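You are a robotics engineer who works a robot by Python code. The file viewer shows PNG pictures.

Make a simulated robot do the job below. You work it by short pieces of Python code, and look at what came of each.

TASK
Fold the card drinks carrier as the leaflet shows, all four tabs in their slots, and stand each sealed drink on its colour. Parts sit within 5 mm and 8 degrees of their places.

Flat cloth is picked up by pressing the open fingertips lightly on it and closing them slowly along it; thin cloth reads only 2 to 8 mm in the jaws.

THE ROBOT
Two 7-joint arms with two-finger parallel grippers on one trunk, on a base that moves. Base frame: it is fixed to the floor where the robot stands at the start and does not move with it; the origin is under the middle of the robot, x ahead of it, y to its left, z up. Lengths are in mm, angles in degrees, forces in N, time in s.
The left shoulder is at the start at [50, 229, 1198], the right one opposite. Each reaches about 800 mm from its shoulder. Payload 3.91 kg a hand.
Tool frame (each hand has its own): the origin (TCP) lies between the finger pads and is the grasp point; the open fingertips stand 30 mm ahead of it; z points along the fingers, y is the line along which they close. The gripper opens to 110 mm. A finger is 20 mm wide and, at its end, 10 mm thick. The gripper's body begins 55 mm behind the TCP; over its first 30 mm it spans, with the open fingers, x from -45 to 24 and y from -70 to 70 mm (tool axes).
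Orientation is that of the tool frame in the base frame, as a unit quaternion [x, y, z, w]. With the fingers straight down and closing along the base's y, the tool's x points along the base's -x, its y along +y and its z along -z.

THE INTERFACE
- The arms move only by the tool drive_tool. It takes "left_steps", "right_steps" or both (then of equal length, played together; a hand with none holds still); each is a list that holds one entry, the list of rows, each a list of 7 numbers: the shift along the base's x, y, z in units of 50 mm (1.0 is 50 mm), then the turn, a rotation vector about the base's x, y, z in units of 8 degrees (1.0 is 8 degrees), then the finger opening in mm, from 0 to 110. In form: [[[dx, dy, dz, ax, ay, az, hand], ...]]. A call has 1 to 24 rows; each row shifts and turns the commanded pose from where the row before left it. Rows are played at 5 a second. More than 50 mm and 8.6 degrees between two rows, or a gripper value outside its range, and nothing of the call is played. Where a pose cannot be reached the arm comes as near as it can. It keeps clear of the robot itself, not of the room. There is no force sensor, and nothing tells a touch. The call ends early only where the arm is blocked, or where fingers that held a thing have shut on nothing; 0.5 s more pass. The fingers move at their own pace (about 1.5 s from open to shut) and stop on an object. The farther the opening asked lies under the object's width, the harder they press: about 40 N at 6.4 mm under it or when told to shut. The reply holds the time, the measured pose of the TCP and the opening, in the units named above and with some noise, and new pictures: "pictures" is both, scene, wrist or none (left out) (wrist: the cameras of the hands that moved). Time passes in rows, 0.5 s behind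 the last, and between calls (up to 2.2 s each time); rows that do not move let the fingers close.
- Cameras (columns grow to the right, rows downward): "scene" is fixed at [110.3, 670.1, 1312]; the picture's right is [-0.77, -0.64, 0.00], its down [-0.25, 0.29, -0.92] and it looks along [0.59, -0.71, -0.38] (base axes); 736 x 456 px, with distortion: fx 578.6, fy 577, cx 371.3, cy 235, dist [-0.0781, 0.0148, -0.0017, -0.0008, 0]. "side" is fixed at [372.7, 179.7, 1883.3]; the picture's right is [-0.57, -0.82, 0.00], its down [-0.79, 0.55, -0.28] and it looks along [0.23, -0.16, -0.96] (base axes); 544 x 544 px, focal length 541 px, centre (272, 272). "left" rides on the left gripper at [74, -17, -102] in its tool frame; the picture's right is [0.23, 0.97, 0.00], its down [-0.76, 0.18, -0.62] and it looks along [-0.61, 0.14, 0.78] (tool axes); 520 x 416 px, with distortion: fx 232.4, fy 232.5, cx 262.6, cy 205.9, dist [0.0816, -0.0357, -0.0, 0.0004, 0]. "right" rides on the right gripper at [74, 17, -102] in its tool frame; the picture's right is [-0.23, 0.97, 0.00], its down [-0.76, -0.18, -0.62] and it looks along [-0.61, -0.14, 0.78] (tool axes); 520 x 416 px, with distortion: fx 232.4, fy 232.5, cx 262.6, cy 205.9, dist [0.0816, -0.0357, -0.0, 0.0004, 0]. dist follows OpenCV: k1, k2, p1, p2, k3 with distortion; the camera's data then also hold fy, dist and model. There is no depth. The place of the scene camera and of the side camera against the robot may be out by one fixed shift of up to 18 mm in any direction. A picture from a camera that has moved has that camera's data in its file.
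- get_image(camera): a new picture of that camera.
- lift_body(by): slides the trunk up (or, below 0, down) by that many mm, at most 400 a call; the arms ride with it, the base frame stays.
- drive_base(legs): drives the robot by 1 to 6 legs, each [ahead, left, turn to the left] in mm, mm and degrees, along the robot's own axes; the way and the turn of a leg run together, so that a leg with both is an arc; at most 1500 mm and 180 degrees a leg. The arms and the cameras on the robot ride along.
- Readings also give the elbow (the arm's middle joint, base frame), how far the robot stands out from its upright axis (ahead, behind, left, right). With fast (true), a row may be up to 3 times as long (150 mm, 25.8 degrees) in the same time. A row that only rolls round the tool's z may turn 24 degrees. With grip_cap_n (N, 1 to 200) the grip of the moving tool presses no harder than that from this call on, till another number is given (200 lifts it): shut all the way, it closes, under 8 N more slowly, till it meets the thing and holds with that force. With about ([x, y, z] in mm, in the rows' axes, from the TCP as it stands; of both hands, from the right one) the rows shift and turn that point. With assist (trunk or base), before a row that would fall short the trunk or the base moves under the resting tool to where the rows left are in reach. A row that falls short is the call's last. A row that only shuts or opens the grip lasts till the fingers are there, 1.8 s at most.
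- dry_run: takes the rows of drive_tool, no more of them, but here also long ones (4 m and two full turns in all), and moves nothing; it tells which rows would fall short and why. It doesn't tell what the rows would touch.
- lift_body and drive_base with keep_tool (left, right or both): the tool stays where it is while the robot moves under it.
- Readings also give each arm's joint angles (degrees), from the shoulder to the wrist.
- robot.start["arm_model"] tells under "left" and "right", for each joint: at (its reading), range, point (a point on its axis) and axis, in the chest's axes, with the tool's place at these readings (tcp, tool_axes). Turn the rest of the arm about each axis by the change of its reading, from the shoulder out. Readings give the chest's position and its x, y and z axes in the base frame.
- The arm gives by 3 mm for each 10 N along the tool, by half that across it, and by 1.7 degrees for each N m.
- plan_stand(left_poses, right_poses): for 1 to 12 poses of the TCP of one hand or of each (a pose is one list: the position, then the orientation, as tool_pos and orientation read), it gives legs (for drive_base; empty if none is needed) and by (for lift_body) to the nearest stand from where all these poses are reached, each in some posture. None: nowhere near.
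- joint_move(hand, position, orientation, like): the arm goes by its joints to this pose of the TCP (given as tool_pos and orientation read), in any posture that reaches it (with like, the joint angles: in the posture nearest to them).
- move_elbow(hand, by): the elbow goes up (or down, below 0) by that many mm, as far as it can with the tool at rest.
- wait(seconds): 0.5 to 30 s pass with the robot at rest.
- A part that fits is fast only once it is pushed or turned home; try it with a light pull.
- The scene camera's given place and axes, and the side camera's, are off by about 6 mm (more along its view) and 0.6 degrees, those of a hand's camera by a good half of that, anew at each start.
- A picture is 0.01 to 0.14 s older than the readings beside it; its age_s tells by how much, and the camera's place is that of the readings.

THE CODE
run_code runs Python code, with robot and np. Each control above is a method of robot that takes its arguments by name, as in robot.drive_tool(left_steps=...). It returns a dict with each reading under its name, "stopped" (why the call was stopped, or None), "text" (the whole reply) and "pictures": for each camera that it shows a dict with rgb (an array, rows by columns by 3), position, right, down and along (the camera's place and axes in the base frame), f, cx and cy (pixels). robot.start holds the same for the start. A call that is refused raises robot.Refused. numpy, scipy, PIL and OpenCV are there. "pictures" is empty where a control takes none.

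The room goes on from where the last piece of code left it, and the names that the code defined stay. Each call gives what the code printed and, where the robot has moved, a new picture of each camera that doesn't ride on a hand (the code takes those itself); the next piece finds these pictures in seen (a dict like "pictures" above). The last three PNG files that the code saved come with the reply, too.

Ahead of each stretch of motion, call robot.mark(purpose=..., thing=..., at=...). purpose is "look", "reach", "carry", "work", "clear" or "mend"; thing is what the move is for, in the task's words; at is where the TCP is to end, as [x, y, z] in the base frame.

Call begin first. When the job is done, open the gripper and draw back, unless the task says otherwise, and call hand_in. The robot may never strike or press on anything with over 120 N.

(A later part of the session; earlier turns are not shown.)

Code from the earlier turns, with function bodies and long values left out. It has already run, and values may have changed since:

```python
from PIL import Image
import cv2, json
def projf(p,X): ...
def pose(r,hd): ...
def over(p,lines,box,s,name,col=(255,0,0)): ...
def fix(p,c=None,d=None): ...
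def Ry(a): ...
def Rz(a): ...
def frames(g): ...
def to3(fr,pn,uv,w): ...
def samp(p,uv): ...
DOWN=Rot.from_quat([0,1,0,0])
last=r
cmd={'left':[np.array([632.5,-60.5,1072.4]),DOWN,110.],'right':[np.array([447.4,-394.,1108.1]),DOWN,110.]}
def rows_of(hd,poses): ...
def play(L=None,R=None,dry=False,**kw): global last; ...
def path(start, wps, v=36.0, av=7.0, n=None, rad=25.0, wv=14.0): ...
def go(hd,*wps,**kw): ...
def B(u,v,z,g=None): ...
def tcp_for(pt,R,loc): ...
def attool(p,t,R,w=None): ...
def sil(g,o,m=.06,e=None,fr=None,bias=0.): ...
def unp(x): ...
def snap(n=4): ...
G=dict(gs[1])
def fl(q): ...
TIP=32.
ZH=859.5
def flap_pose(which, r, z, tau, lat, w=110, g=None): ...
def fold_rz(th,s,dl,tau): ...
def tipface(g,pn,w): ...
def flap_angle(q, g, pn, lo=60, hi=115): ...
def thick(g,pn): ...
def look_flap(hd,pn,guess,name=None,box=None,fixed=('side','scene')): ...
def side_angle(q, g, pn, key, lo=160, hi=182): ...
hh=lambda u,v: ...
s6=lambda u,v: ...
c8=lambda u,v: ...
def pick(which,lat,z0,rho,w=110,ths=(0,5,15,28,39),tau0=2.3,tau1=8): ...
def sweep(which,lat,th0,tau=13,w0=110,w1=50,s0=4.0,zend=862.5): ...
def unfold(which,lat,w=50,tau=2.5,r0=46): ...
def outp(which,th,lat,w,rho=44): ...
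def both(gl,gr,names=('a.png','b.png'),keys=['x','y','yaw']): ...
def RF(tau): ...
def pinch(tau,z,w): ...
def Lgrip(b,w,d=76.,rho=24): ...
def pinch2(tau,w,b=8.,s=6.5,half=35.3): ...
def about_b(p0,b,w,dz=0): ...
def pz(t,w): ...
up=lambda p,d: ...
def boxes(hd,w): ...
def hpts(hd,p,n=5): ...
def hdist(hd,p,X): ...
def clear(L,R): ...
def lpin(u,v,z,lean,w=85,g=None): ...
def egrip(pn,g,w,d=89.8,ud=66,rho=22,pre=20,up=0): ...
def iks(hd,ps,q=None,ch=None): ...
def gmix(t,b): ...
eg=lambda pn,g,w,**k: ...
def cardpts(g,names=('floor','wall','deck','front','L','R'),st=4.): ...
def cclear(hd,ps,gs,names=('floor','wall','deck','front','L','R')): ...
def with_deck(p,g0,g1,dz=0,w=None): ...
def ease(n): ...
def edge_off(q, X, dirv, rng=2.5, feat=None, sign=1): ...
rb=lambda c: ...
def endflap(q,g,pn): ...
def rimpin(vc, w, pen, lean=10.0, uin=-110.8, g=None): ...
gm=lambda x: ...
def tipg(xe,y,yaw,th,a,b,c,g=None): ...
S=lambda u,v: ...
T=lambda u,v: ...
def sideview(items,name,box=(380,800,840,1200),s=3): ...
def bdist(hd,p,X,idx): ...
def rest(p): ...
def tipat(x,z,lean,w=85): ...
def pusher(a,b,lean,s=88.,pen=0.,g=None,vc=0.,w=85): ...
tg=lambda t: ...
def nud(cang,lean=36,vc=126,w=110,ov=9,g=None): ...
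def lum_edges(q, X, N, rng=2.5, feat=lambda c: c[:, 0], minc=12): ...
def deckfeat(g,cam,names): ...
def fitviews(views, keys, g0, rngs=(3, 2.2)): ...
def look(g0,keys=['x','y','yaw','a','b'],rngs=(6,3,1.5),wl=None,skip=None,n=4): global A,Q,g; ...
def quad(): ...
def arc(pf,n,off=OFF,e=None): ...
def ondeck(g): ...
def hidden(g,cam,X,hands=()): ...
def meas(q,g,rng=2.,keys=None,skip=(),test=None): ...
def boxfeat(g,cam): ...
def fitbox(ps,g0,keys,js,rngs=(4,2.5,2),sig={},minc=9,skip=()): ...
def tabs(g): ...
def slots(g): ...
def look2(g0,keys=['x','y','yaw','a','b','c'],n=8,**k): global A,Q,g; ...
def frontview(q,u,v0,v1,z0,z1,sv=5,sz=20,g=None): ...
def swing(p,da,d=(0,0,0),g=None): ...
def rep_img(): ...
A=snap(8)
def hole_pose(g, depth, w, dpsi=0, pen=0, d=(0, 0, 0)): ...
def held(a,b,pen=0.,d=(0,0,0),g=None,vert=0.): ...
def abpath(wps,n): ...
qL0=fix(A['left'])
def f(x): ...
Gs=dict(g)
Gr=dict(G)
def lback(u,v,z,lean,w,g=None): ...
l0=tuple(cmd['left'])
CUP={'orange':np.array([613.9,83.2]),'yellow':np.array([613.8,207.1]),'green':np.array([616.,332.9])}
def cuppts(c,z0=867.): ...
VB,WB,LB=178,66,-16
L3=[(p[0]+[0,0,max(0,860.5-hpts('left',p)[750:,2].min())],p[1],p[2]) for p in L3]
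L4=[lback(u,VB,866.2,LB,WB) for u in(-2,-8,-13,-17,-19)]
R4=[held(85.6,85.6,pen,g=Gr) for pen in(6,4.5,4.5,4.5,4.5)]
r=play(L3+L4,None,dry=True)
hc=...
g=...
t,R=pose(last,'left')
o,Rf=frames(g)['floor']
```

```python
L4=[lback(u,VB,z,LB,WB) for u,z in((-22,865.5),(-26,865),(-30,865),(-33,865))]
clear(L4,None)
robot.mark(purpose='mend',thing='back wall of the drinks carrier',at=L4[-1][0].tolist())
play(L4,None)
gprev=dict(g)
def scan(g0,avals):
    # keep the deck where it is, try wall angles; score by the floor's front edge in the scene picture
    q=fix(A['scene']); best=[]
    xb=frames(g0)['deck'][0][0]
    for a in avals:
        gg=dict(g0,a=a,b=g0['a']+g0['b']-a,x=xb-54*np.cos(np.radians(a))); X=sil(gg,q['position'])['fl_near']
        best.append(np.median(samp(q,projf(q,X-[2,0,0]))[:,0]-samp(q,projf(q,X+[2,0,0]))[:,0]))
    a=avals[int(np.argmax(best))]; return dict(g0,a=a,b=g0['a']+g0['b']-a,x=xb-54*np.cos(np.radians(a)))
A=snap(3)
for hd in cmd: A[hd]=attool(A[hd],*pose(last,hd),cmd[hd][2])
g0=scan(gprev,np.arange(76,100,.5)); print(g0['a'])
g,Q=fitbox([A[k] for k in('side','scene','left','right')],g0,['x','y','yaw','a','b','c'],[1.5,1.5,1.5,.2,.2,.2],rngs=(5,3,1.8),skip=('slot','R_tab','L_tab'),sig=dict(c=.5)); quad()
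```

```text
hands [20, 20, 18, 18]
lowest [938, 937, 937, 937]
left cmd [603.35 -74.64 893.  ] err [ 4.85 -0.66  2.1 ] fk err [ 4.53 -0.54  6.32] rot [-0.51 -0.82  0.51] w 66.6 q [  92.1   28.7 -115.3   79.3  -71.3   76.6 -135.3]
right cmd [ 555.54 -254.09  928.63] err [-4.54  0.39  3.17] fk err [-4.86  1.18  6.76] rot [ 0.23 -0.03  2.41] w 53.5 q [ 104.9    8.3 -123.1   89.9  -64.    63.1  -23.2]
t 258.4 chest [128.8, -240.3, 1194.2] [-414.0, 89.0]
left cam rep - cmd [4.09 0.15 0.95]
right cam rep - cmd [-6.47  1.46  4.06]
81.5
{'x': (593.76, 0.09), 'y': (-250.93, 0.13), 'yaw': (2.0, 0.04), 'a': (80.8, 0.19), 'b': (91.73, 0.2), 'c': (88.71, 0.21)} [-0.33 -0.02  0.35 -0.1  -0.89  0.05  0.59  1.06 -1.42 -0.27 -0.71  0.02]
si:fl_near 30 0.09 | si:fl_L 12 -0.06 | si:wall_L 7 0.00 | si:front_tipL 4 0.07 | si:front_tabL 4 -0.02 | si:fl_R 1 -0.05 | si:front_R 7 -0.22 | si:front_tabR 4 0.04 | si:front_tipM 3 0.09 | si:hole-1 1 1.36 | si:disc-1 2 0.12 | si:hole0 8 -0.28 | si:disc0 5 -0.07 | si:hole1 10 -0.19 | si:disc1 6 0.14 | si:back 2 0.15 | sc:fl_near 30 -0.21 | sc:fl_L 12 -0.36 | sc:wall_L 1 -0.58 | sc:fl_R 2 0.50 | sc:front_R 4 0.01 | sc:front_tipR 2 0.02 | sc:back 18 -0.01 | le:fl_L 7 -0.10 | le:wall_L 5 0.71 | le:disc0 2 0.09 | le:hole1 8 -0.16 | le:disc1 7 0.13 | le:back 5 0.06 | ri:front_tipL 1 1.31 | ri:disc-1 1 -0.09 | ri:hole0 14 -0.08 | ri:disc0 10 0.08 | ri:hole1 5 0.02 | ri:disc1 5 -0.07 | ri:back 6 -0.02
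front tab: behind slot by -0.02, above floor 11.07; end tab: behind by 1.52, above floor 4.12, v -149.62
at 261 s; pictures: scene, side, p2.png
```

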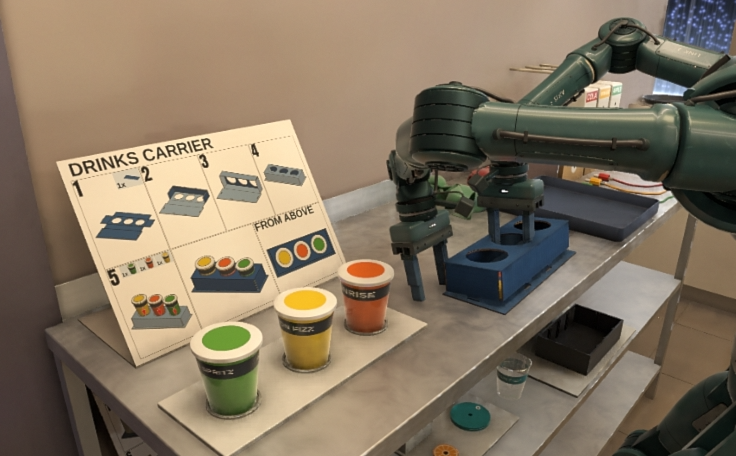

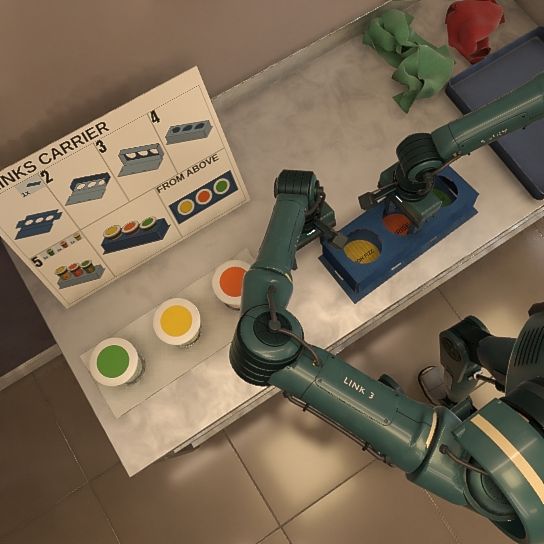

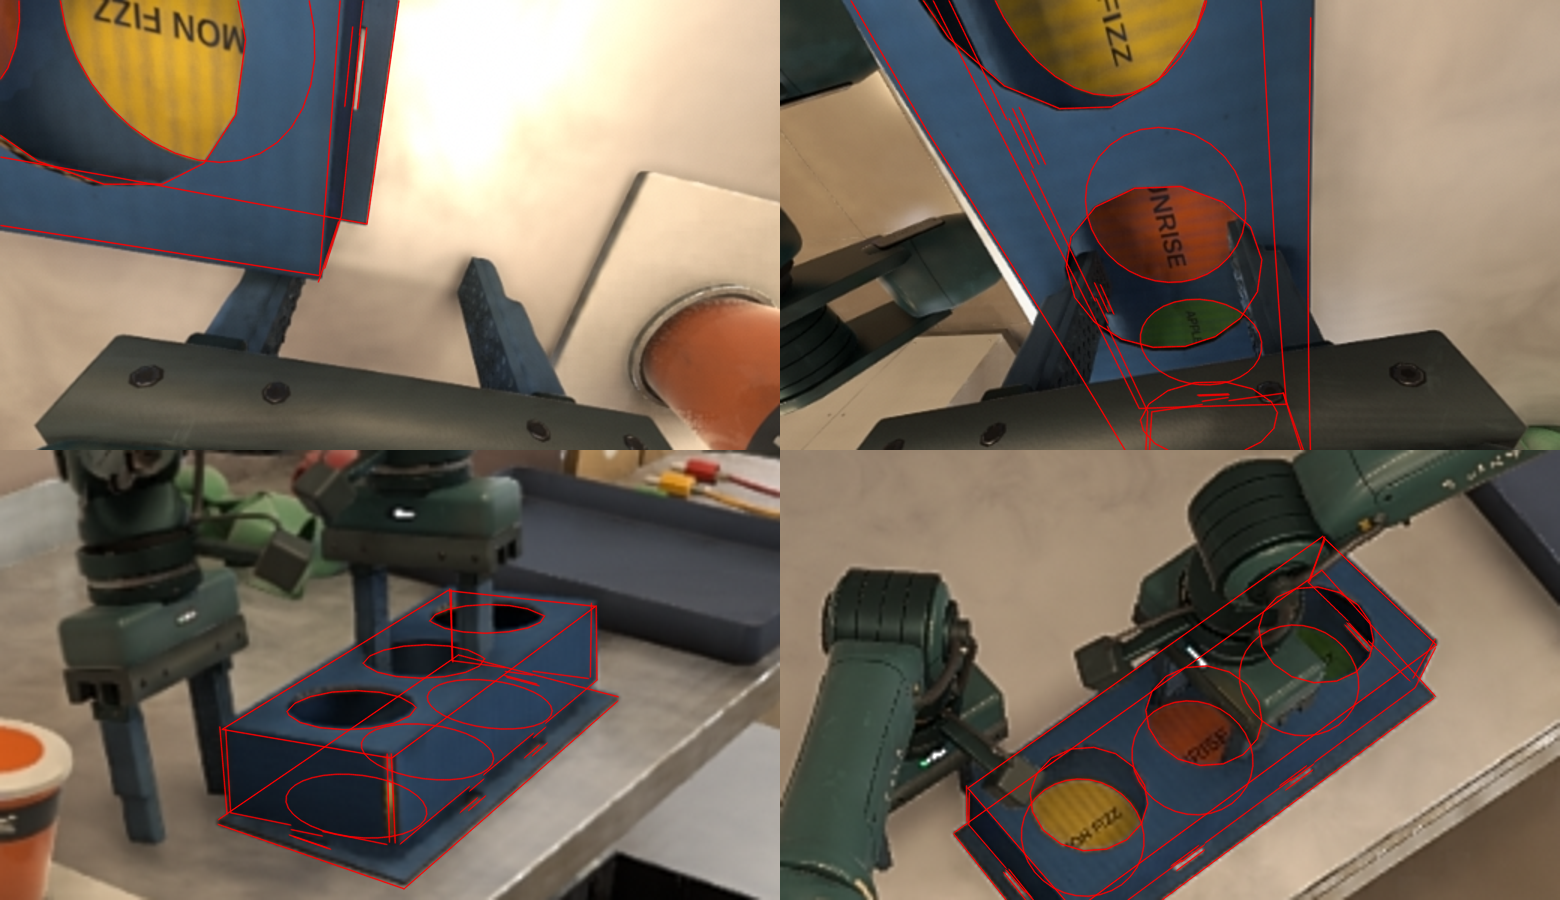

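```python
Gh=dict(g); p=tuple(cmd['right']); ph_=p
def about_a(p,da,g,d=(0,0,0)):
    o=B(0,0,ZH,g); T=Rz(g['yaw'])*Ry(-da)*Rz(-g['yaw']); return (o+T.apply(p[0]-o)+np.array(d,float),T*p[1],p[2])
Rr=[about_a(p,da,Gh,(0,0,dz)) for da,dz in((1.5,0),(3.5,0),(5.2,0),(6.7,0),(8,-1),(8.4,-4),(8.4,-7))]
L4=[lback(u,VB,865,LB,WB) for u in(-33.1,-33.3,-33.4,-33.5,-33.6,-33.6,-33.6)]
clear(L4,Rr)
robot.mark(purpose='work',thing='tabs of the drinks carrier',at=Rr[-1][0].tolist())
play(L4,Rr)
look2(dict(Gh,a=88.6,b=91.5),['x','y','yaw','a','b','c'],n=3,skip=('slot','front_tab','R_tab','L_tab'),rngs=(4,3,2),sig=dict(c=.5)); quad()
```

```text
hands [19, 20, 21, 21, 22, 23, 24]
lowest [937, 937, 937, 937, 937, 937, 937]
left cmd [602.75 -74.63 893.  ] err [ 2.95 -0.17  2.6 ] fk err [3.84 0.08 5.09] rot [-0.3  -0.71  0.37] w 66.3 q [  92.    28.7 -115.4   79.4  -71.4   76.7 -135.3]
right cmd [ 545.86 -254.43  915.29] err [-5.16  1.03 10.61] fk err [-3.6   1.08 13.52] rot [0.02 0.73 2.4 ] w 53.5 q [ 108.2    7.9 -126.3   97.8  -72.5   55.4  -13.3]
t 263.2 chest [127.4, -239.8, 1194.7] [-414.0, 89.0]
left cam rep - cmd [ 2.59 -0.16  1.25]
right cam rep - cmd [-7.05  0.41 11.01]
{'x': (592.85, 0.08), 'y': (-250.58, 0.13), 'yaw': (2.09, 0.04), 'a': (87.98, 0.15), 'b': (92.5, 0.23), 'c': (88.46, 0.2)} [ 0.43  0.72 -1.12 -0.5  -0.33  0.13  1.5   0.83 -0.9  -0.33 -0.08 -0.03]
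si:fl_near 30 -0.11 | si:fl_L 12 -0.12 | si:wall_L 5 -0.36 | si:front_tipL 6 -0.02 | si:fl_R 1 -0.32 | si:front_R 5 -0.07 | si:front_tipR 1 0.23 | si:front_tipM 3 0.38 | si:hole0 8 -0.46 | si:hole1 11 -0.27 | si:disc1 7 -0.02 | si:back 2 0.04 | sc:fl_near 30 0.01 | sc:fl_L 12 0.03 | sc:wall_L 1 -0.58 | sc:front_tipL 12 -0.01 | sc:fl_R 1 -0.33 | sc:front_R 7 0.04 | sc:front_tipR 1 0.18 | sc:front_tipM 9 -0.09 | sc:disc-1 4 0.41 | sc:hole0 1 1.12 | sc:disc0 8 0.03 | sc:hole1 2 0.60 | sc:back 18 -0.02 | le:fl_L 8 -0.06 | le:wall_L 5 0.02 | le:disc0 2 0.04 | le:hole1 8 0.05 | le:disc1 5 0.16 | le:back 6 0.12 | ri:disc-1 4 0.02 | ri:hole0 5 -0.05 | ri:disc0 8 0.07 | ri:hole1 5 -0.02 | ri:disc1 4 -0.05 | ri:back 6 0.03
front tab: behind slot by 0.47, above floor -3.53; end tab: behind by 2.25, above floor -3.00, v -149.62
at 266 s; pictures: scene, side, p2.png
```

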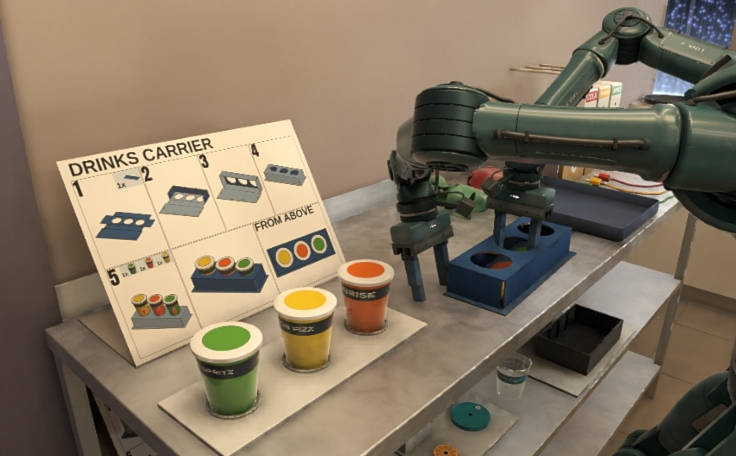

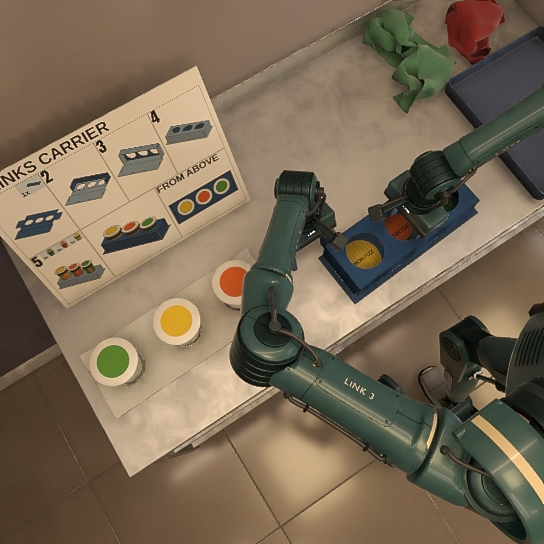

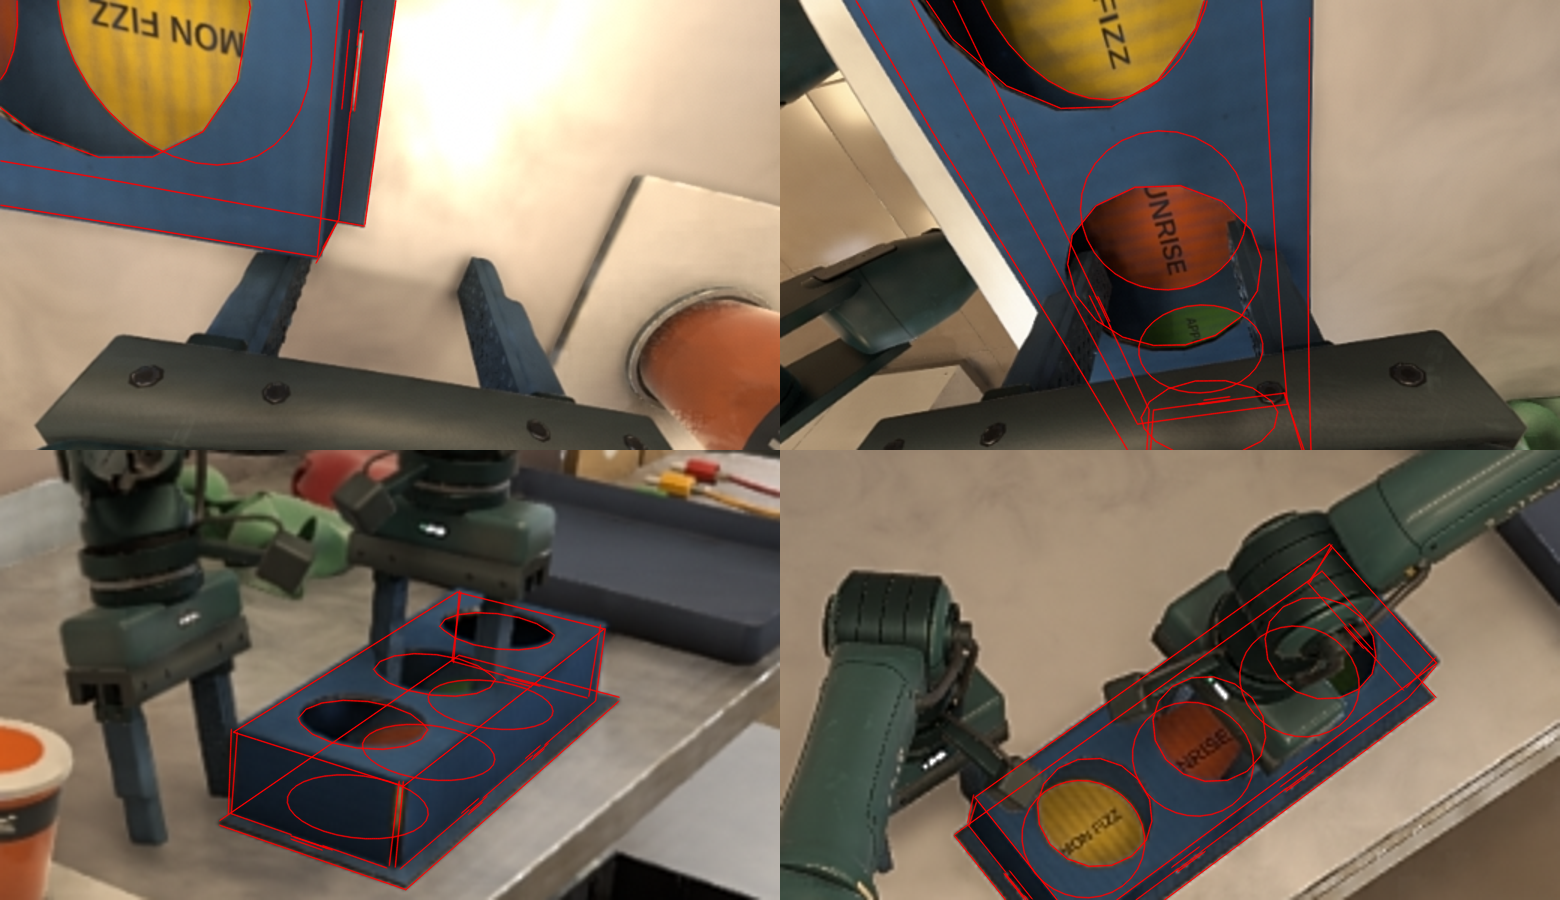

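```python
Gk=dict(g); p=tuple(cmd['right'])
pr=(p[0]+[-2.8,.6,7.5],Rz(2.4)*Ry(.7)*p[1],64)
Rr=path(p,[pr],n=4); Rr=Rr+[(pr[0]+[0,0,1],pr[1],48),(pr[0]+[0,0,2],pr[1],38),(pr[0]+[0,0,2.5],pr[1],38)]
L4=[lback(u,VB,865,LB,WB) for u in(-31,-27,-22,-17,-14,-13,-13)]
robot.mark(purpose='clear',thing='drinks carrier',at=Rr[-1][0].tolist())
play(L4,Rr)
look2(dict(Gk,a=90,b=90,c=90),['x','y','yaw','a','b','c'],n=6,skip=('slot','front_tab','R_tab','L_tab'),rngs=(5,3,2),sig=dict(c=2)); quad()
```

```text
left cmd [623.35 -74.91 893.  ] err [-0.85  0.71  0.4 ] fk err [0.03 0.86 4.56] rot [-0.39  0.1  -0.32] w 66.3 q [  90.8   26.3 -114.5   73.2  -70.3   78.8 -139.4]
right cmd [ 543.06 -253.83  925.29] err [-2.06 -0.47  0.61] fk err [-2.11 -0.63  4.31] rot [-0.05 -0.05 -0.32] w 37.7 q [ 108.4    8.1 -126.3   98.3  -72.7   55.4  -12.7]
t 268.7 chest [129.7, -240.9, 1194.7] [-414.0, 89.0]
left cam rep - cmd [0.2  1.12 1.15]
right cam rep - cmd [-0.82 -2.84  0.84]
{'x': (593.77, 0.08), 'y': (-250.76, 0.11), 'yaw': (1.92, 0.04), 'a': (88.27, 0.15), 'b': (92.01, 0.22), 'c': (88.54, 0.19)} [ 0.86  1.16 -0.98 -1.04 -0.87  0.02  0.89  0.48 -1.13 -0.46  0.07  0.11]
si:fl_near 30 -0.08 | si:fl_L 12 -0.07 | si:wall_L 6 -0.44 | si:front_tipL 6 -0.03 | si:fl_R 1 -0.33 | si:front_R 5 -0.36 | si:front_tipM 4 0.00 | si:hole0 7 -0.30 | si:hole1 14 -0.06 | si:disc1 9 0.10 | si:back 2 0.07 | sc:fl_near 30 0.02 | sc:fl_L 12 0.02 | sc:wall_L 8 -0.53 | sc:front_tipL 12 0.04 | sc:fl_R 1 -0.36 | sc:front_R 7 0.03 | sc:front_tipR 4 0.07 | sc:front_tipM 10 -0.01 | sc:disc-1 3 0.49 | sc:disc0 8 0.06 | sc:hole1 1 0.63 | sc:back 20 0.01 | le:fl_L 6 -0.03 | le:wall_L 6 0.04 | le:hole1 4 0.16 | le:disc1 3 0.05 | le:back 7 0.01 | ri:disc-1 3 0.10 | ri:hole0 7 -0.74 | ri:disc0 5 0.10 | ri:hole1 4 0.02 | ri:disc1 4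 -0.04 | ri:back 9 -0.02
front tab: behind slot by 0.09, above floor -3.15; end tab: behind by 1.78, above floor -2.81, v -149.62
at 269 s; pictures: scene, side, p2.png
```

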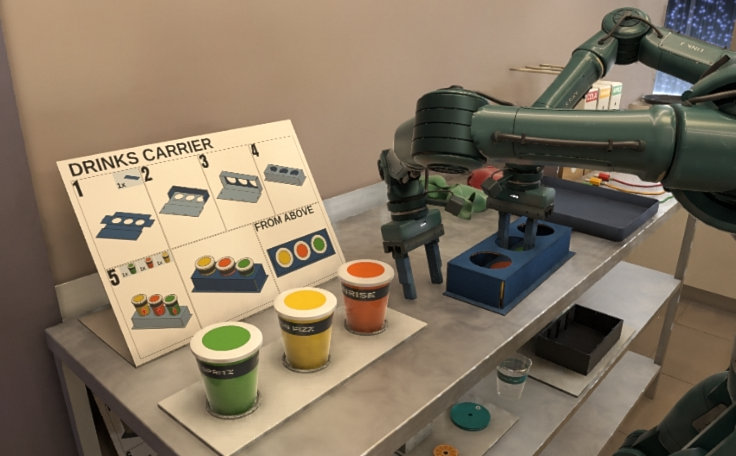

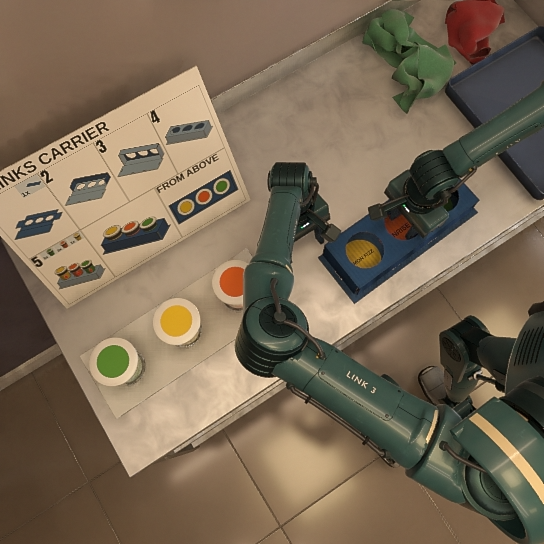

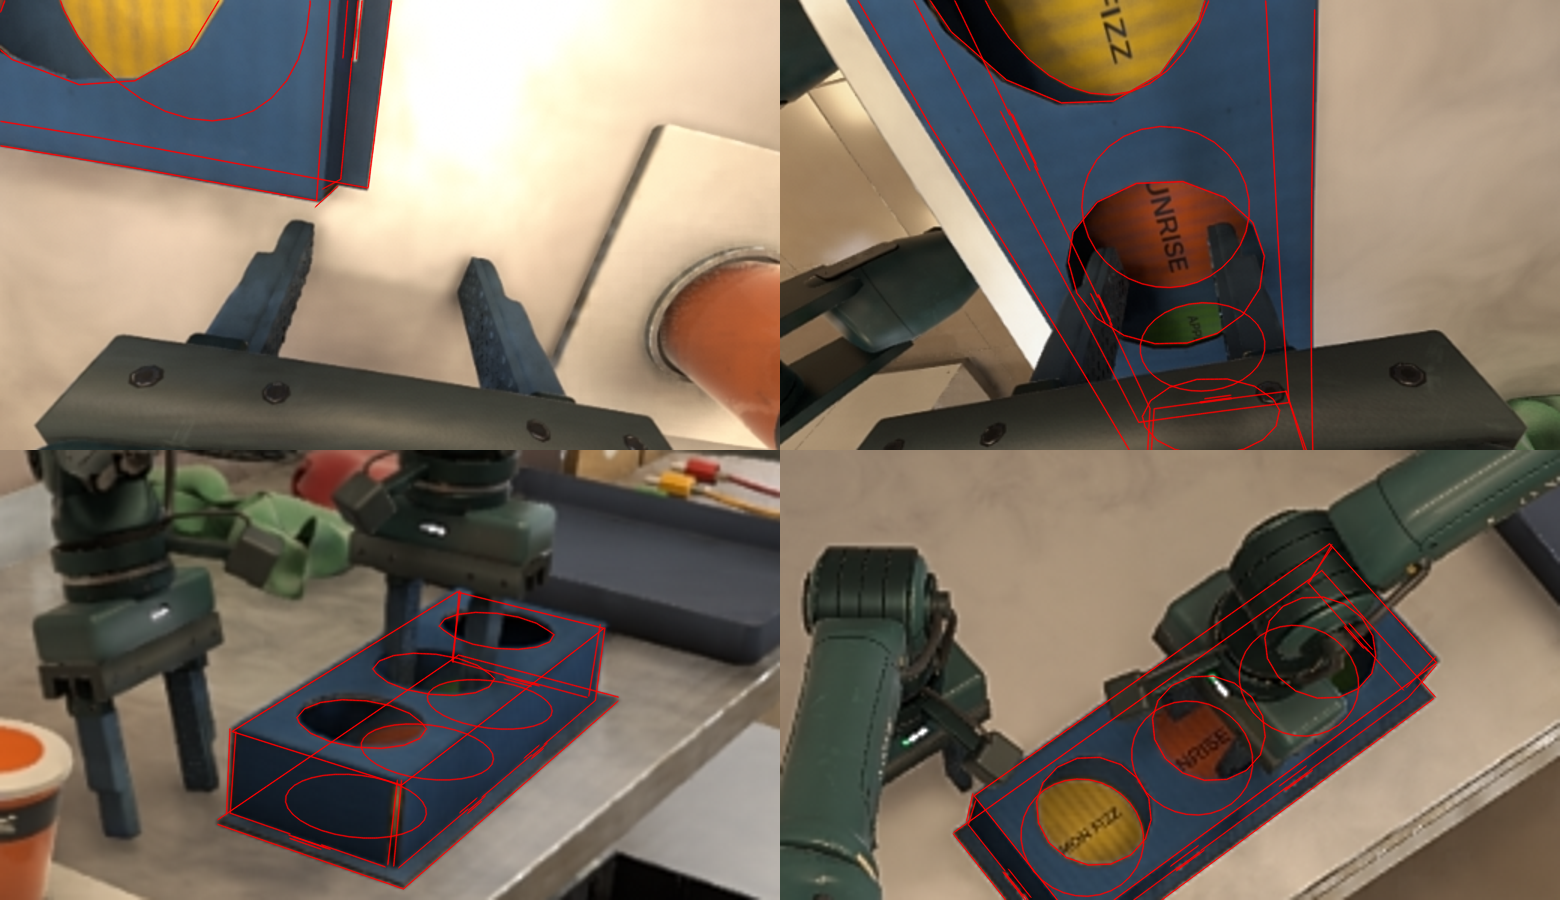

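```python
G.update({k:g[k] for k in('x','y','yaw','a','b','c')})
def rtop(u,v,z,w=38):
    R=Rz(G['yaw'])*Rz(-90)*DOWN; return (tcp_for(B(u,v,z),R,[0,0,TIP])+[1.5,0,-.5],R,w)
def ltop(u,v,z,lean=0,w=40):
    R=Rz(G['yaw'])*Ry(-lean)*DOWN; return (tcp_for(B(u,v,z),R,[0,0,TIP])+[.5,0,-.5],R,w)
r0=tuple(cmd['right']); l0=tuple(cmd['left'])
Rr=[rtop(*q) for q in((-51,-1,903),(-51,0,918),(-56,0,925),(-68,0,924),(-72,0,918),(-72,0,910),(-72,0,904.5),(-72,0,904),(-72,0,904),(-72,0,912),(-72,-3,923),(-68,-30,928),(-61,-70,929),(-55,-108,928),(-52,-134,924),(-51,-139,917),(-51,-139,910),(-51,-139,905.5),(-51,-139,905),(-51,-139,905),(-51,-139,914),(-52,-142,928),(-55,-150,938))]
Ll=path(l0,[lback(-10,VB+4,900,-12,55),ltop(22,184,932,-6,50),ltop(-51,176,930,0,50)],n=10,rad=15)+[ltop(-51,v,z,0,50) for v,z in((174,928),(172,926),(171,924),(170,922),(170,920),(170,919),(170,918),(170,918),(170,917),(170,915),(170,910),(170,905),(170,904))]
clear(Ll,Rr); cclear('left',Ll,G); cclear('right',Rr,G); r=play(Ll,Rr,dry=True)
hc=min([hdist('left',l,hpts('right',q)).min() for l,q in zip(Ll,Rr)]+[hdist('right',q,hpts('left',l)).min() for l,q in zip(Ll,Rr)]); X=cardpts(G)
if 'every row' in r['text'] and hc>12 and min(hdist('left',l,X).min() for l in Ll[:11])>8 and min(hdist('right',q,X).min() for q in Rr[:4])>4:
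    robot.mark(purpose='work',thing='tabs of the drinks carrier',at=Rr[7][0].tolist())
    play(Ll,Rr)
    look2(dict(G),['x','y','yaw','a','b','c'],n=6,skip=('slot','front_tab','R_tab','L_tab'),rngs=(4,3,2),sig=dict(c=2)); quad()
```

```text
hands [34, 32, 32, 38, 38, 25, 17, 15, 14, 14, 15, 40, 79, 116, 142, 147, 147, 147, 147, 147, 147, 150, 158]
lowest [945, 962, 981, 1000, 1004, 996, 991, 990, 990, 998, 1009, 1012, 1010, 1008, 1006, 1003, 996, 992, 991, 991, 996, 991, 990]
left to card [14, 15, 14, 13, 16, 16, 15, 15, 15, 15, 13, 11, 9, 7, 5, 4, 3, 3, 2, 0, -5, -5, -5]
right to card [4, 6, 11, 9, 3, -5, -5, -5, -5, -3, 8, 13, 14, 13, 9, 2, -5, -6, -6, -6, -1, 13, 23]
DRY every row is in reach
left cmd [537.59 -82.56 935.5 ] err [-1.09  0.66 11.5 ] fk err [ 0.56 -0.27 13.69] rot [-1.26 -0.14 -0.32] w 49.5 q [ 103.1   40.9 -117.2  113.3  -87.6   68.  -108.7]
right cmd [ 545.34 -402.52  969.5 ] err [-1.74 -1.58 -0.4 ] fk err [-0.3  -1.67  2.38] rot [-0.24 -0.09 -0.3 ] w 37.7 q [ 111.7   38.2 -123.6  112.2  -80.7   66.1  -24.7]
t 274.3 chest [126.3, -241.3, 1194.6] [-414.0, 89.0]
left cam rep - cmd [-1.    1.24 10.7 ]
right cam rep - cmd [-1.34 -2.11 -0.1 ]
{'x': (593.36, 0.08), 'y': (-250.63, 0.14), 'yaw': (1.92, 0.04), 'a': (88.15, 0.15), 'b': (92.02, 0.19), 'c': (88.35, 0.17)} [ 0.27 -0.56 -0.42 -0.09 -0.19  0.17  1.28  0.66 -0.2  -0.05 -0.03  0.23]
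si:fl_near 24 -0.12 | si:fl_L 4 -0.07 | si:front_tipL 2 -0.54 | si:fl_R 1 -0.25 | si:front_R 5 -0.14 | si:front_tipR 2 -0.06 | si:front_tipM 2 -0.05 | si:hole-1 4 0.12 | si:disc-1 12 0.06 | si:hole0 5 -0.34 | si:disc0 6 -0.07 | si:back 11 0.01 | sc:fl_near 30 0.01 | sc:fl_L 12 -0.04 | sc:wall_L 8 -0.59 | sc:front_tipL 12 0.01 | sc:fl_R 1 -0.33 | sc:wall_R 1 -0.46 | sc:front_R 7 -0.04 | sc:front_tipR 8 0.04 | sc:front_tipM 10 -0.02 | sc:disc-1 7 0.34 | sc:hole0 2 1.25 | sc:disc0 8 0.08 | sc:hole1 10 -0.04 | sc:back 9 -0.05 | le:fl_near 6 -0.04 | le:fl_L 12 -0.08 | le:front_tipL 6 -0.00 | le:hole0 4 0.43 | le:disc0 7 -0.03 | le:hole1 16 -1.20 | le:disc1 11 0.08 | le:back 4 0.12 | ri:hole-1 1 -0.88 | ri:disc-1 9 -0.02 | ri:back 7 -0.06
front tab: behind slot by -0.09, above floor -2.95; end tab: behind by 1.80, above floor -2.71, v -149.62
at 274 s; pictures: scene, side, p2.png
```

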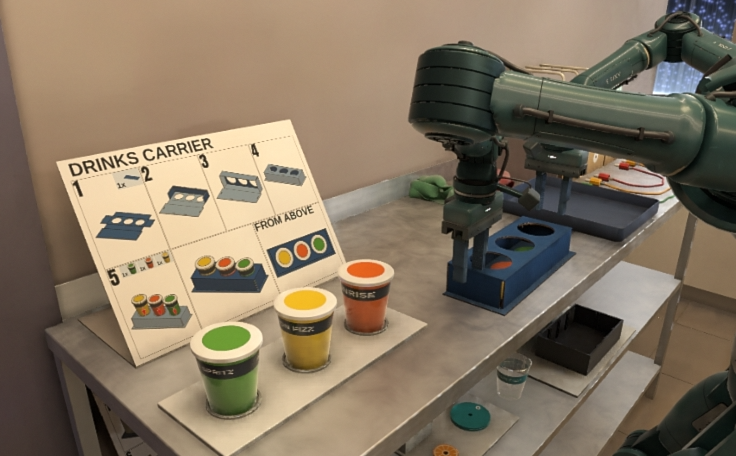

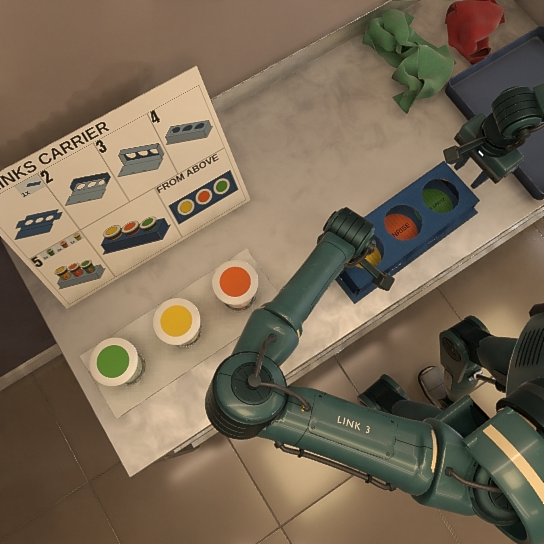

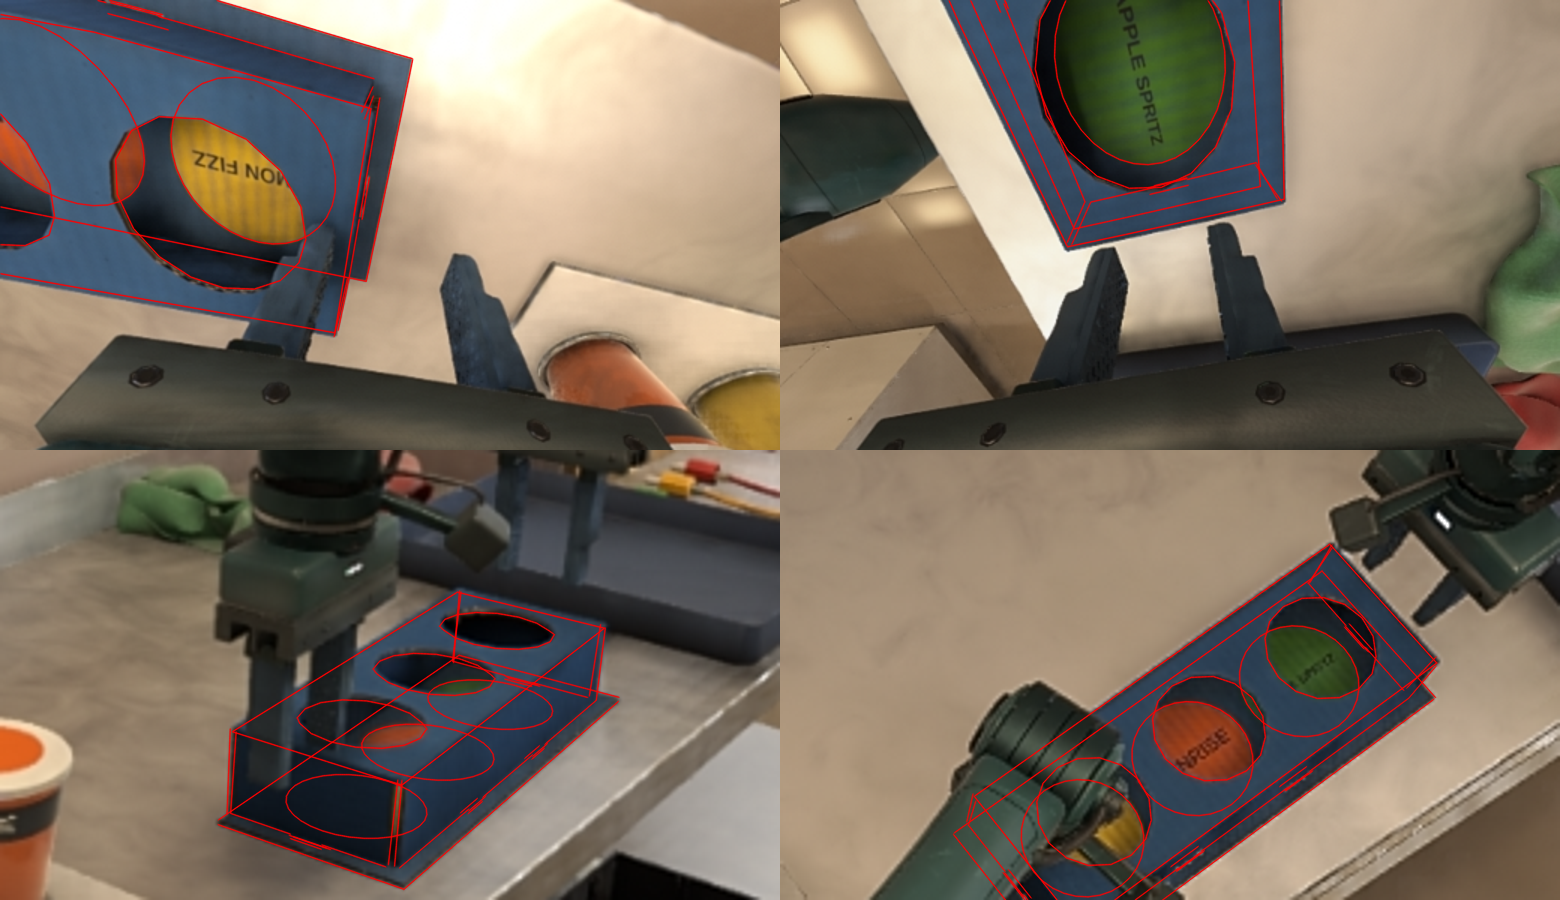

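```python
G.update({k:g[k] for k in('x','y','yaw','a','b','c')})
th=np.linspace(0,2*np.pi,49)
ring=lambda c,r,z:np.c_[c[0]+r*np.cos(th),c[1]+r*np.sin(th),np.full(len(th),z)]
def sidecup(q,c,s=7):
    d=np.r_[c[:2]-q['position'][:2]]; d/=np.linalg.norm(d); e=np.array([d[1],-d[0]]); rs=np.arange(-50,50,1/s); zs=np.arange(970,855,-1/s); Rr_,Z=np.meshgrid(rs,zs)
    X=np.c_[c[0]+Rr_.ravel()*e[0],c[1]+Rr_.ravel()*e[1],Z.ravel()]; uv=projf(q,X).reshape(len(zs),len(rs),2).astype(np.float32)-.5; im=cv2.remap(q['rgb'],uv[...,0],uv[...,1],cv2.INTER_CUBIC).copy()
    for z in range(860,970,10):
        cv2.putText(im,str(z),(2,int((970-z)*s)+4),0,.4,(0,0,255),1)
        for r in range(-40,50,10): cv2.circle(im,(int((r+50)*s),int((970-z)*s)),1,(0,0,255),-1)
    return im
Image.fromarray(np.hstack([sidecup(qL0,CUP['orange'],6),sidecup(Q[1],CUP['orange'],6),sidecup(Q[1],CUP['green'],6)])).save('p2.png')
```

```text
at 274 s; pictures: p2.png
```

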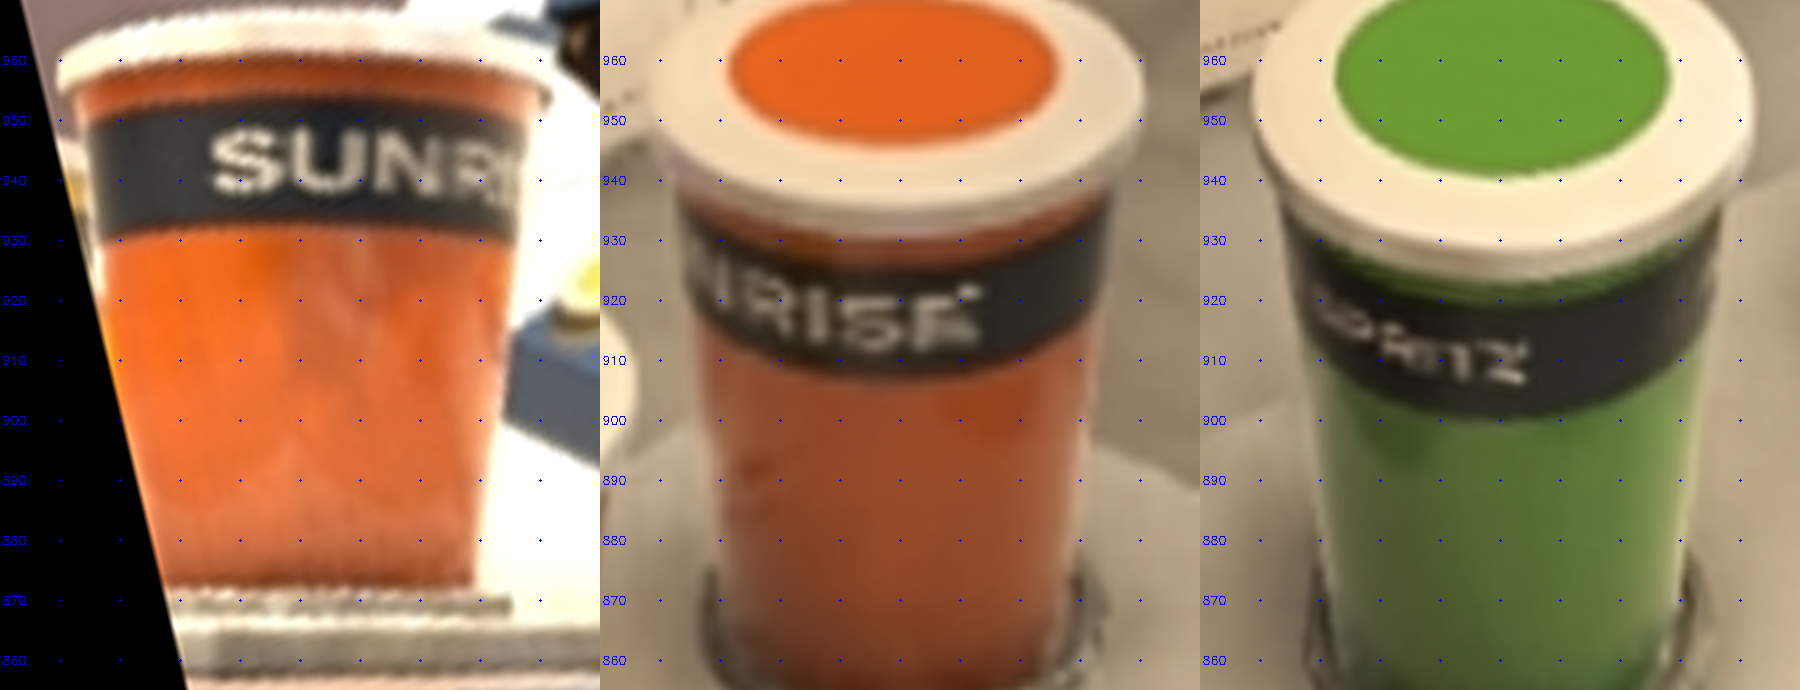

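```python
A=snap(4)
Q=[fix(A[c]) for c in ('side','scene','left','right')]
lines=[]
for k,c in CUP.items():
    lines+= [ring(c,41.3,958.4),ring(c,28.5,867)]
a=over(Q[0],lines,(0,0,544,544),1.7,None); b=over(Q[1],lines,(0,0,736,456),1.7,None)
im=np.zeros((a.shape[0],a.shape[1]+b.shape[1],3),np.uint8); im[:,:a.shape[1]]=a; im[:b.shape[0],a.shape[1]:]=b
Image.fromarray(im).save('p2.png')
print(last['text'])
```

```text
left cam rep - cmd [-1.    1.24 10.7 ]
right cam rep - cmd [-1.34 -2.11 -0.1 ]
clock: 274.3
left_tool_pos: [536.5, -81.9, 947.0]
left_orientation: [-0.014, 1.0, -0.011, 0.001]
left_grip_width: 49.5
left_joint angles: [103.1, 40.9, -117.2, 113.3, -87.6, 68.0, -108.7]
left_elbow: [424.3, 175.3, 1243.9]
right_tool_pos: [543.6, -404.1, 969.1]
right_orientation: [0.697, 0.717, -0.001, 0.002]
right_grip_width: 37.7
right_joint angles: [111.7, 38.2, -123.6, 112.2, -80.7, 66.1, -24.7]
right_elbow: [417.5, -649.9, 1278.0]
left joints allow a turn about the tool's z of: [60.0, -280.0]
right joints allow a turn about the tool's z of: [200.0, -140.0]
trunk travel left (down, up): [-414.0, 89.0]
robot x, y, heading: [128.0, -238.6, -0.2]
stands out: [471.0, 295.0, 488.0, 478.0]
chest position: [126.3, -241.3, 1194.6]
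chest axes: [[1.0, -0.0016, 0.0021], [0.0016, 1.0, -0.0001], [-0.0021, 0.0001, 1.0]]
at 274 s; pictures: none, as the robot has not moved
```

View p2.png

```text
The path p2.png is not an absolute path, it should start with `/`. Maybe you meant /p2.png?
```

```python
import os; print(os.getcwd())
Image.fromarray(im).resize((1600,int(1600*im.shape[0]/im.shape[1])),Image.LANCZOS).save('p1.png')
```

```text
/workdir/runs/start0
at 274 s; pictures: p1.png
```

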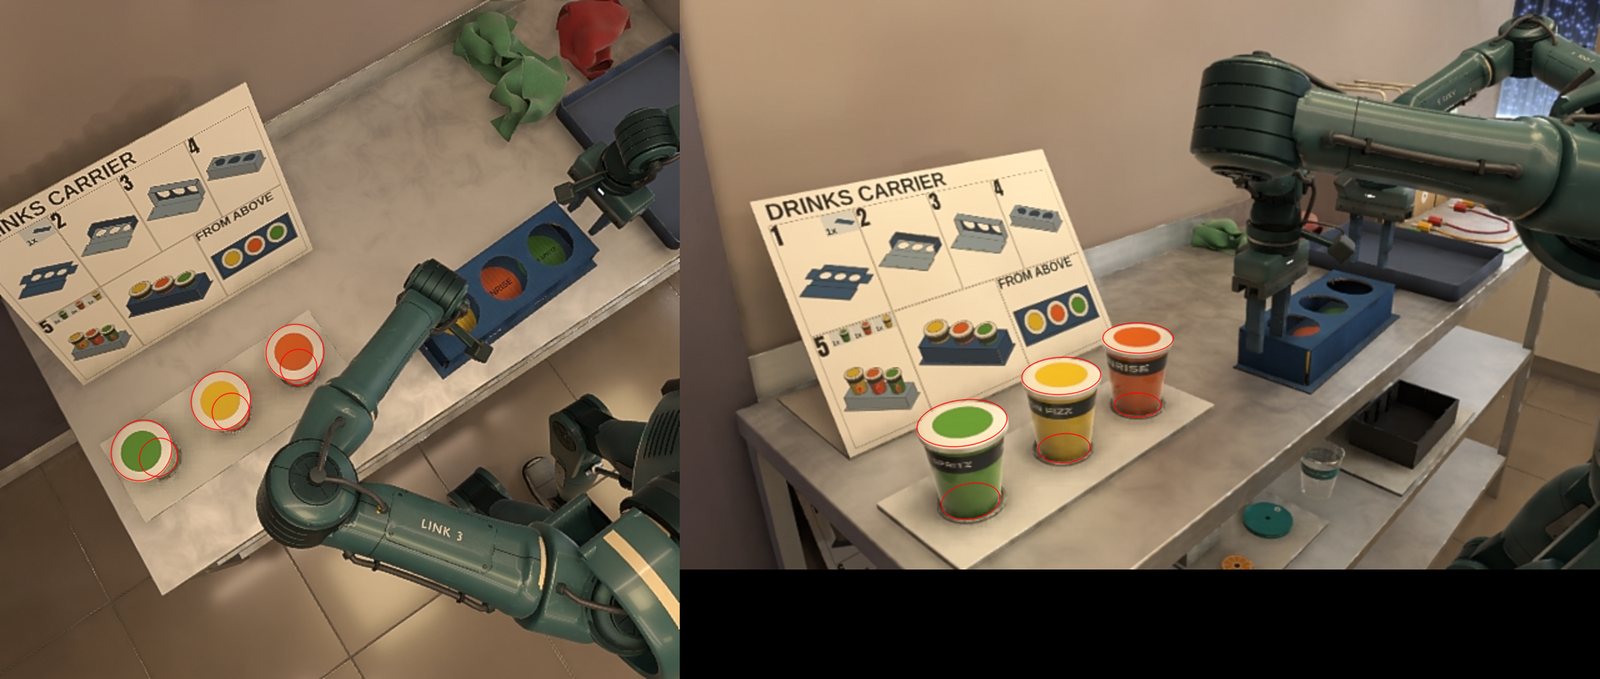

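```python
RC=Rz(90)*DOWN
cg=CUP['green']
L=go('left',[cmd['left'][0]+[0,0,62],None,50],[[572,20,1040],Rz(28)*DOWN,70],[[cg[0],cg[1]-25,1040],RC,106],[[cg[0],cg[1],1012],RC,106],rad=45,n=19)
R=go('right',[[535,-430,1000],Rz(-70)*DOWN,45],[[480,-575,1010],Rz(25)*DOWN,80],rad=30,n=19)
print(np.round(rows_of('left',L),2)); print(np.abs(np.array(rows_of('right',R))).max(0))
play(L,R,dry=True)
clear(L,R); cclear('left',L,G); cclear('right',R,G)
X=np.concatenate([cuppts(c) for c in CUP.values()])
print([int(hdist('left',p,X).min()) for p in L])
HOLE={k:to3(frames(G),'deck',[G['hu'],i*G['pit']],-1.5) for k,i in(('yellow',1),('orange',0),('green',-1))}
print(HOLE)
q=iks('left',[L[4],L[9],L[-1],(np.r_[cg,968],RC),(np.r_[cg,1085],RC),(np.r_[580,0,1085],RC),(np.r_[545,-347,1050],RC),(np.r_[545,-347,962],RC)])
iks('right',[R[8],R[-1]])
clear([(np.r_[545,-347,z],RC,100) for z in(1080,1040,1000,962)],[R[-1]])
```

```text
[[  0.     0.     0.26   0.     0.     0.    50.  ]
 [  0.     0.01   0.51   0.     0.     0.    50.  ]
 [  0.06   0.19   0.48   0.     0.     0.21  51.31]
 [  0.14   0.43   0.26   0.     0.     0.78  56.1 ]
 [  0.17   0.49   0.2    0.     0.     0.78  60.9 ]
 [  0.16   0.5    0.19   0.     0.     0.78  65.69]
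 [  0.14   0.52   0.13   0.     0.     0.78  70.37]
 [  0.11   0.56   0.06   0.     0.     0.78  74.  ]
 [  0.09   0.58   0.     0.     0.     0.78  77.63]
 [  0.09   0.58   0.     0.     0.     0.78  81.26]
 [  0.09   0.58   0.     0.     0.     0.78  84.89]
 [  0.09   0.58   0.     0.     0.     0.78  88.53]
 [  0.09   0.58   0.     0.     0.     0.78  92.16]
 [  0.09   0.58   0.     0.     0.     0.78  95.79]
 [  0.09   0.58   0.     0.     0.     0.78  99.42]
 [  0.09   0.58   0.     0.     0.     0.78 103.05]
 [  0.07   0.54  -0.12   0.     0.     0.64 106.  ]
 [  0.01   0.3   -0.29   0.     0.     0.   106.  ]
 [  0.     0.13  -0.15   0.     0.     0.   106.  ]]
[ 0.08  0.2   0.22  0.    0.    0.82 80.  ]
DRY every row is in reach
hands [160, 165, 182, 211, 243, 268, 300, 339, 383, 430, 472, 517, 560, 598, 635, 673, 708, 729, 738]
lowest [1003, 1028, 1048, 1054, 1056, 1056, 1057, 1058, 1058, 1059, 1060, 1060, 1061, 1062, 1062, 1063, 1064, 1064, 1065]
left to card [2, 27, 51, 65, 81, 100, 120, 142, 167, 194, 223, 254, 284, 304, 328, 353, 372, 376, 378]
right to card [27, 36, 47, 54, 57, 60, 63, 67, 72, 77, 83, 89, 96, 104, 111, 119, 128, 135, 139]
[91, 99, 94, 74, 57, 49, 48, 50, 50, 50, 50, 51, 50, 50, 50, 54, 45, 31, 24]
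{'yellow': array([[ 539.04, -157.31,  914.82]]), 'orange': array([[ 542.23, -252.35,  914.82]]), 'green': array([[ 545.42, -347.38,  914.82]])}
left [ 556.  -27. 1021.] [ 112.   49. -115.  111.  -79.   78. -106.] 0.0 elbow [ 382.  212. 1268.]
left [ 586.  110. 1040.] [ 116.   63. -117.   99.  -79.   85. -100.] 0.0 elbow [ 324.  256. 1255.]
left [ 616.  333. 1012.] [ 108.   64. -120.   57.  -76.   83. -101.] 0.0 elbow [ 326.  259. 1232.]
left [616. 333. 968.] [ 102.   64. -120.   56.  -75.   78. -101.] 0.0 elbow [ 331.  258. 1217.]
left [ 616.  333. 1085.] [ 116.   63. -119.   54.  -78.   93. -101.] 0.0 elbow [ 326.  255. 1256.]
left [ 580    0 1085] [ 121.   50. -116.  104.  -71.   84.  -41.] 0.0 elbow [ 368.  212. 1298.]
left [ 545 -347 1050] [ 111.   -6. -107.   79.  -65.   77.  -12.] 0.0 elbow [ 467.  -63. 1301.]
left [ 545 -347  962] [ 103.   -8. -114.   79.  -71.   68.  -10.] 0.0 elbow [ 478.  -73. 1257.]
right [ 514. -485. 1004.] [ 118.   57. -124.  121.  -82.   75.  -87.] 0.0 elbow [ 346. -721. 1271.]
right [ 480. -575. 1010.] [ 122.   78. -124.  125.  -86.   84. -160.] 0.0 elbow [ 253. -770. 1228.]
hands [63, 63, 72, 87]
lowest [1065, 1065, 1055, 1017]
at 274 s; pictures: scene, side
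```

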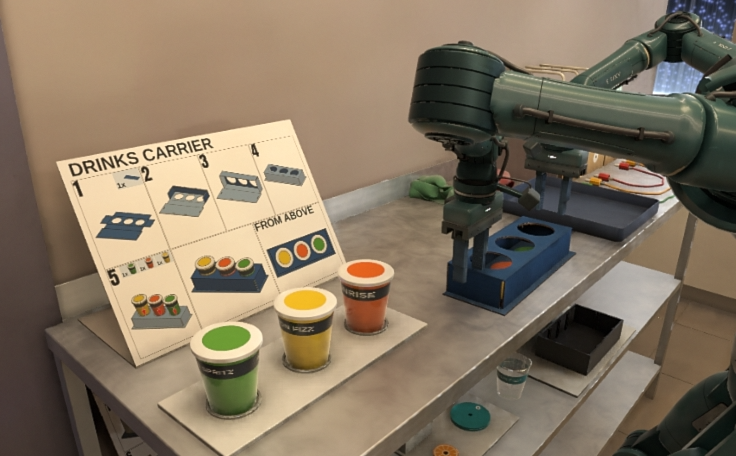

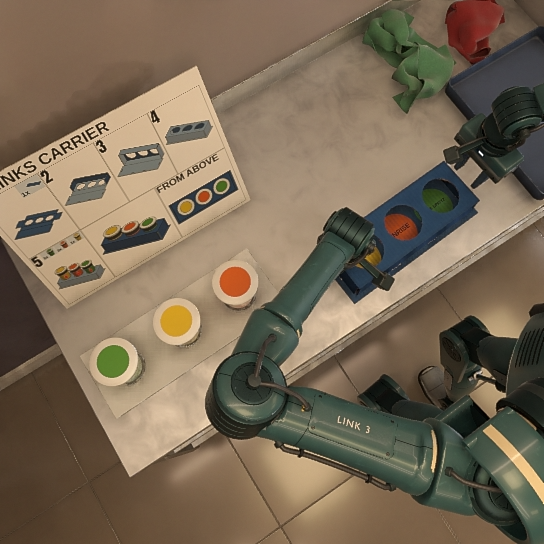

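```python
LL=[L[2],L[9],L[-1],(np.r_[cg,968],RC,106),(np.r_[cg,1085],RC,80),(np.r_[590,0,1085],RC,80),(np.r_[545,-347,1050],RC,80),(np.r_[545,-347,962],RC,80)]
RR=[R[2],R[9],R[-1]]
play(LL,RR,dry=True)
print([j['range'] for j in robot.start['arm_model']['left']['joints']] if 'joints' in robot.start['arm_model']['left'] else robot.start['arm_model']['left'])
```

```text
DRY every row is in reach
{'at': [111.54, 36.21, -109.45, 89.97, -72.66, 83.98, -130.12], 'range': [[-66.0, 170.0], [-23.0, 147.0], [-147.0, 147.0], [2.0, 144.0], [-164.0, 164.0], [-115.0, 115.0], [-172.0, 172.0]], 'point': [[50.0, 164.6, 0.0], [50.0, 229.0, 0.0], [119.8, 283.9, 27.6], [295.5, 396.9, 89.7], [372.0, 335.7, 85.6], [502.7, 180.6, 64.2], [502.7, 180.6, 9.2]], 'axis': [[0.0, -1.0, 0.0], [-0.3672, 0.0, 0.9301], [-0.7505, -0.5908, -0.2963], [0.1633, 0.2686, -0.9493], [-0.6408, 0.7605, 0.105], [0.7647, 0.6444, 0.0], [0.0, 0.0, 1.0]], 'slides': [False, False, False, False, False, False, False], 'tcp': [502.7, 180.6, -125.8], 'tool_axes': [[-1.0, -0.0001, 0.0], [-0.0001, 1.0, 0.0], [0.0, 0.0, -1.0]]}
at 274 s; pictures: scene, side
```

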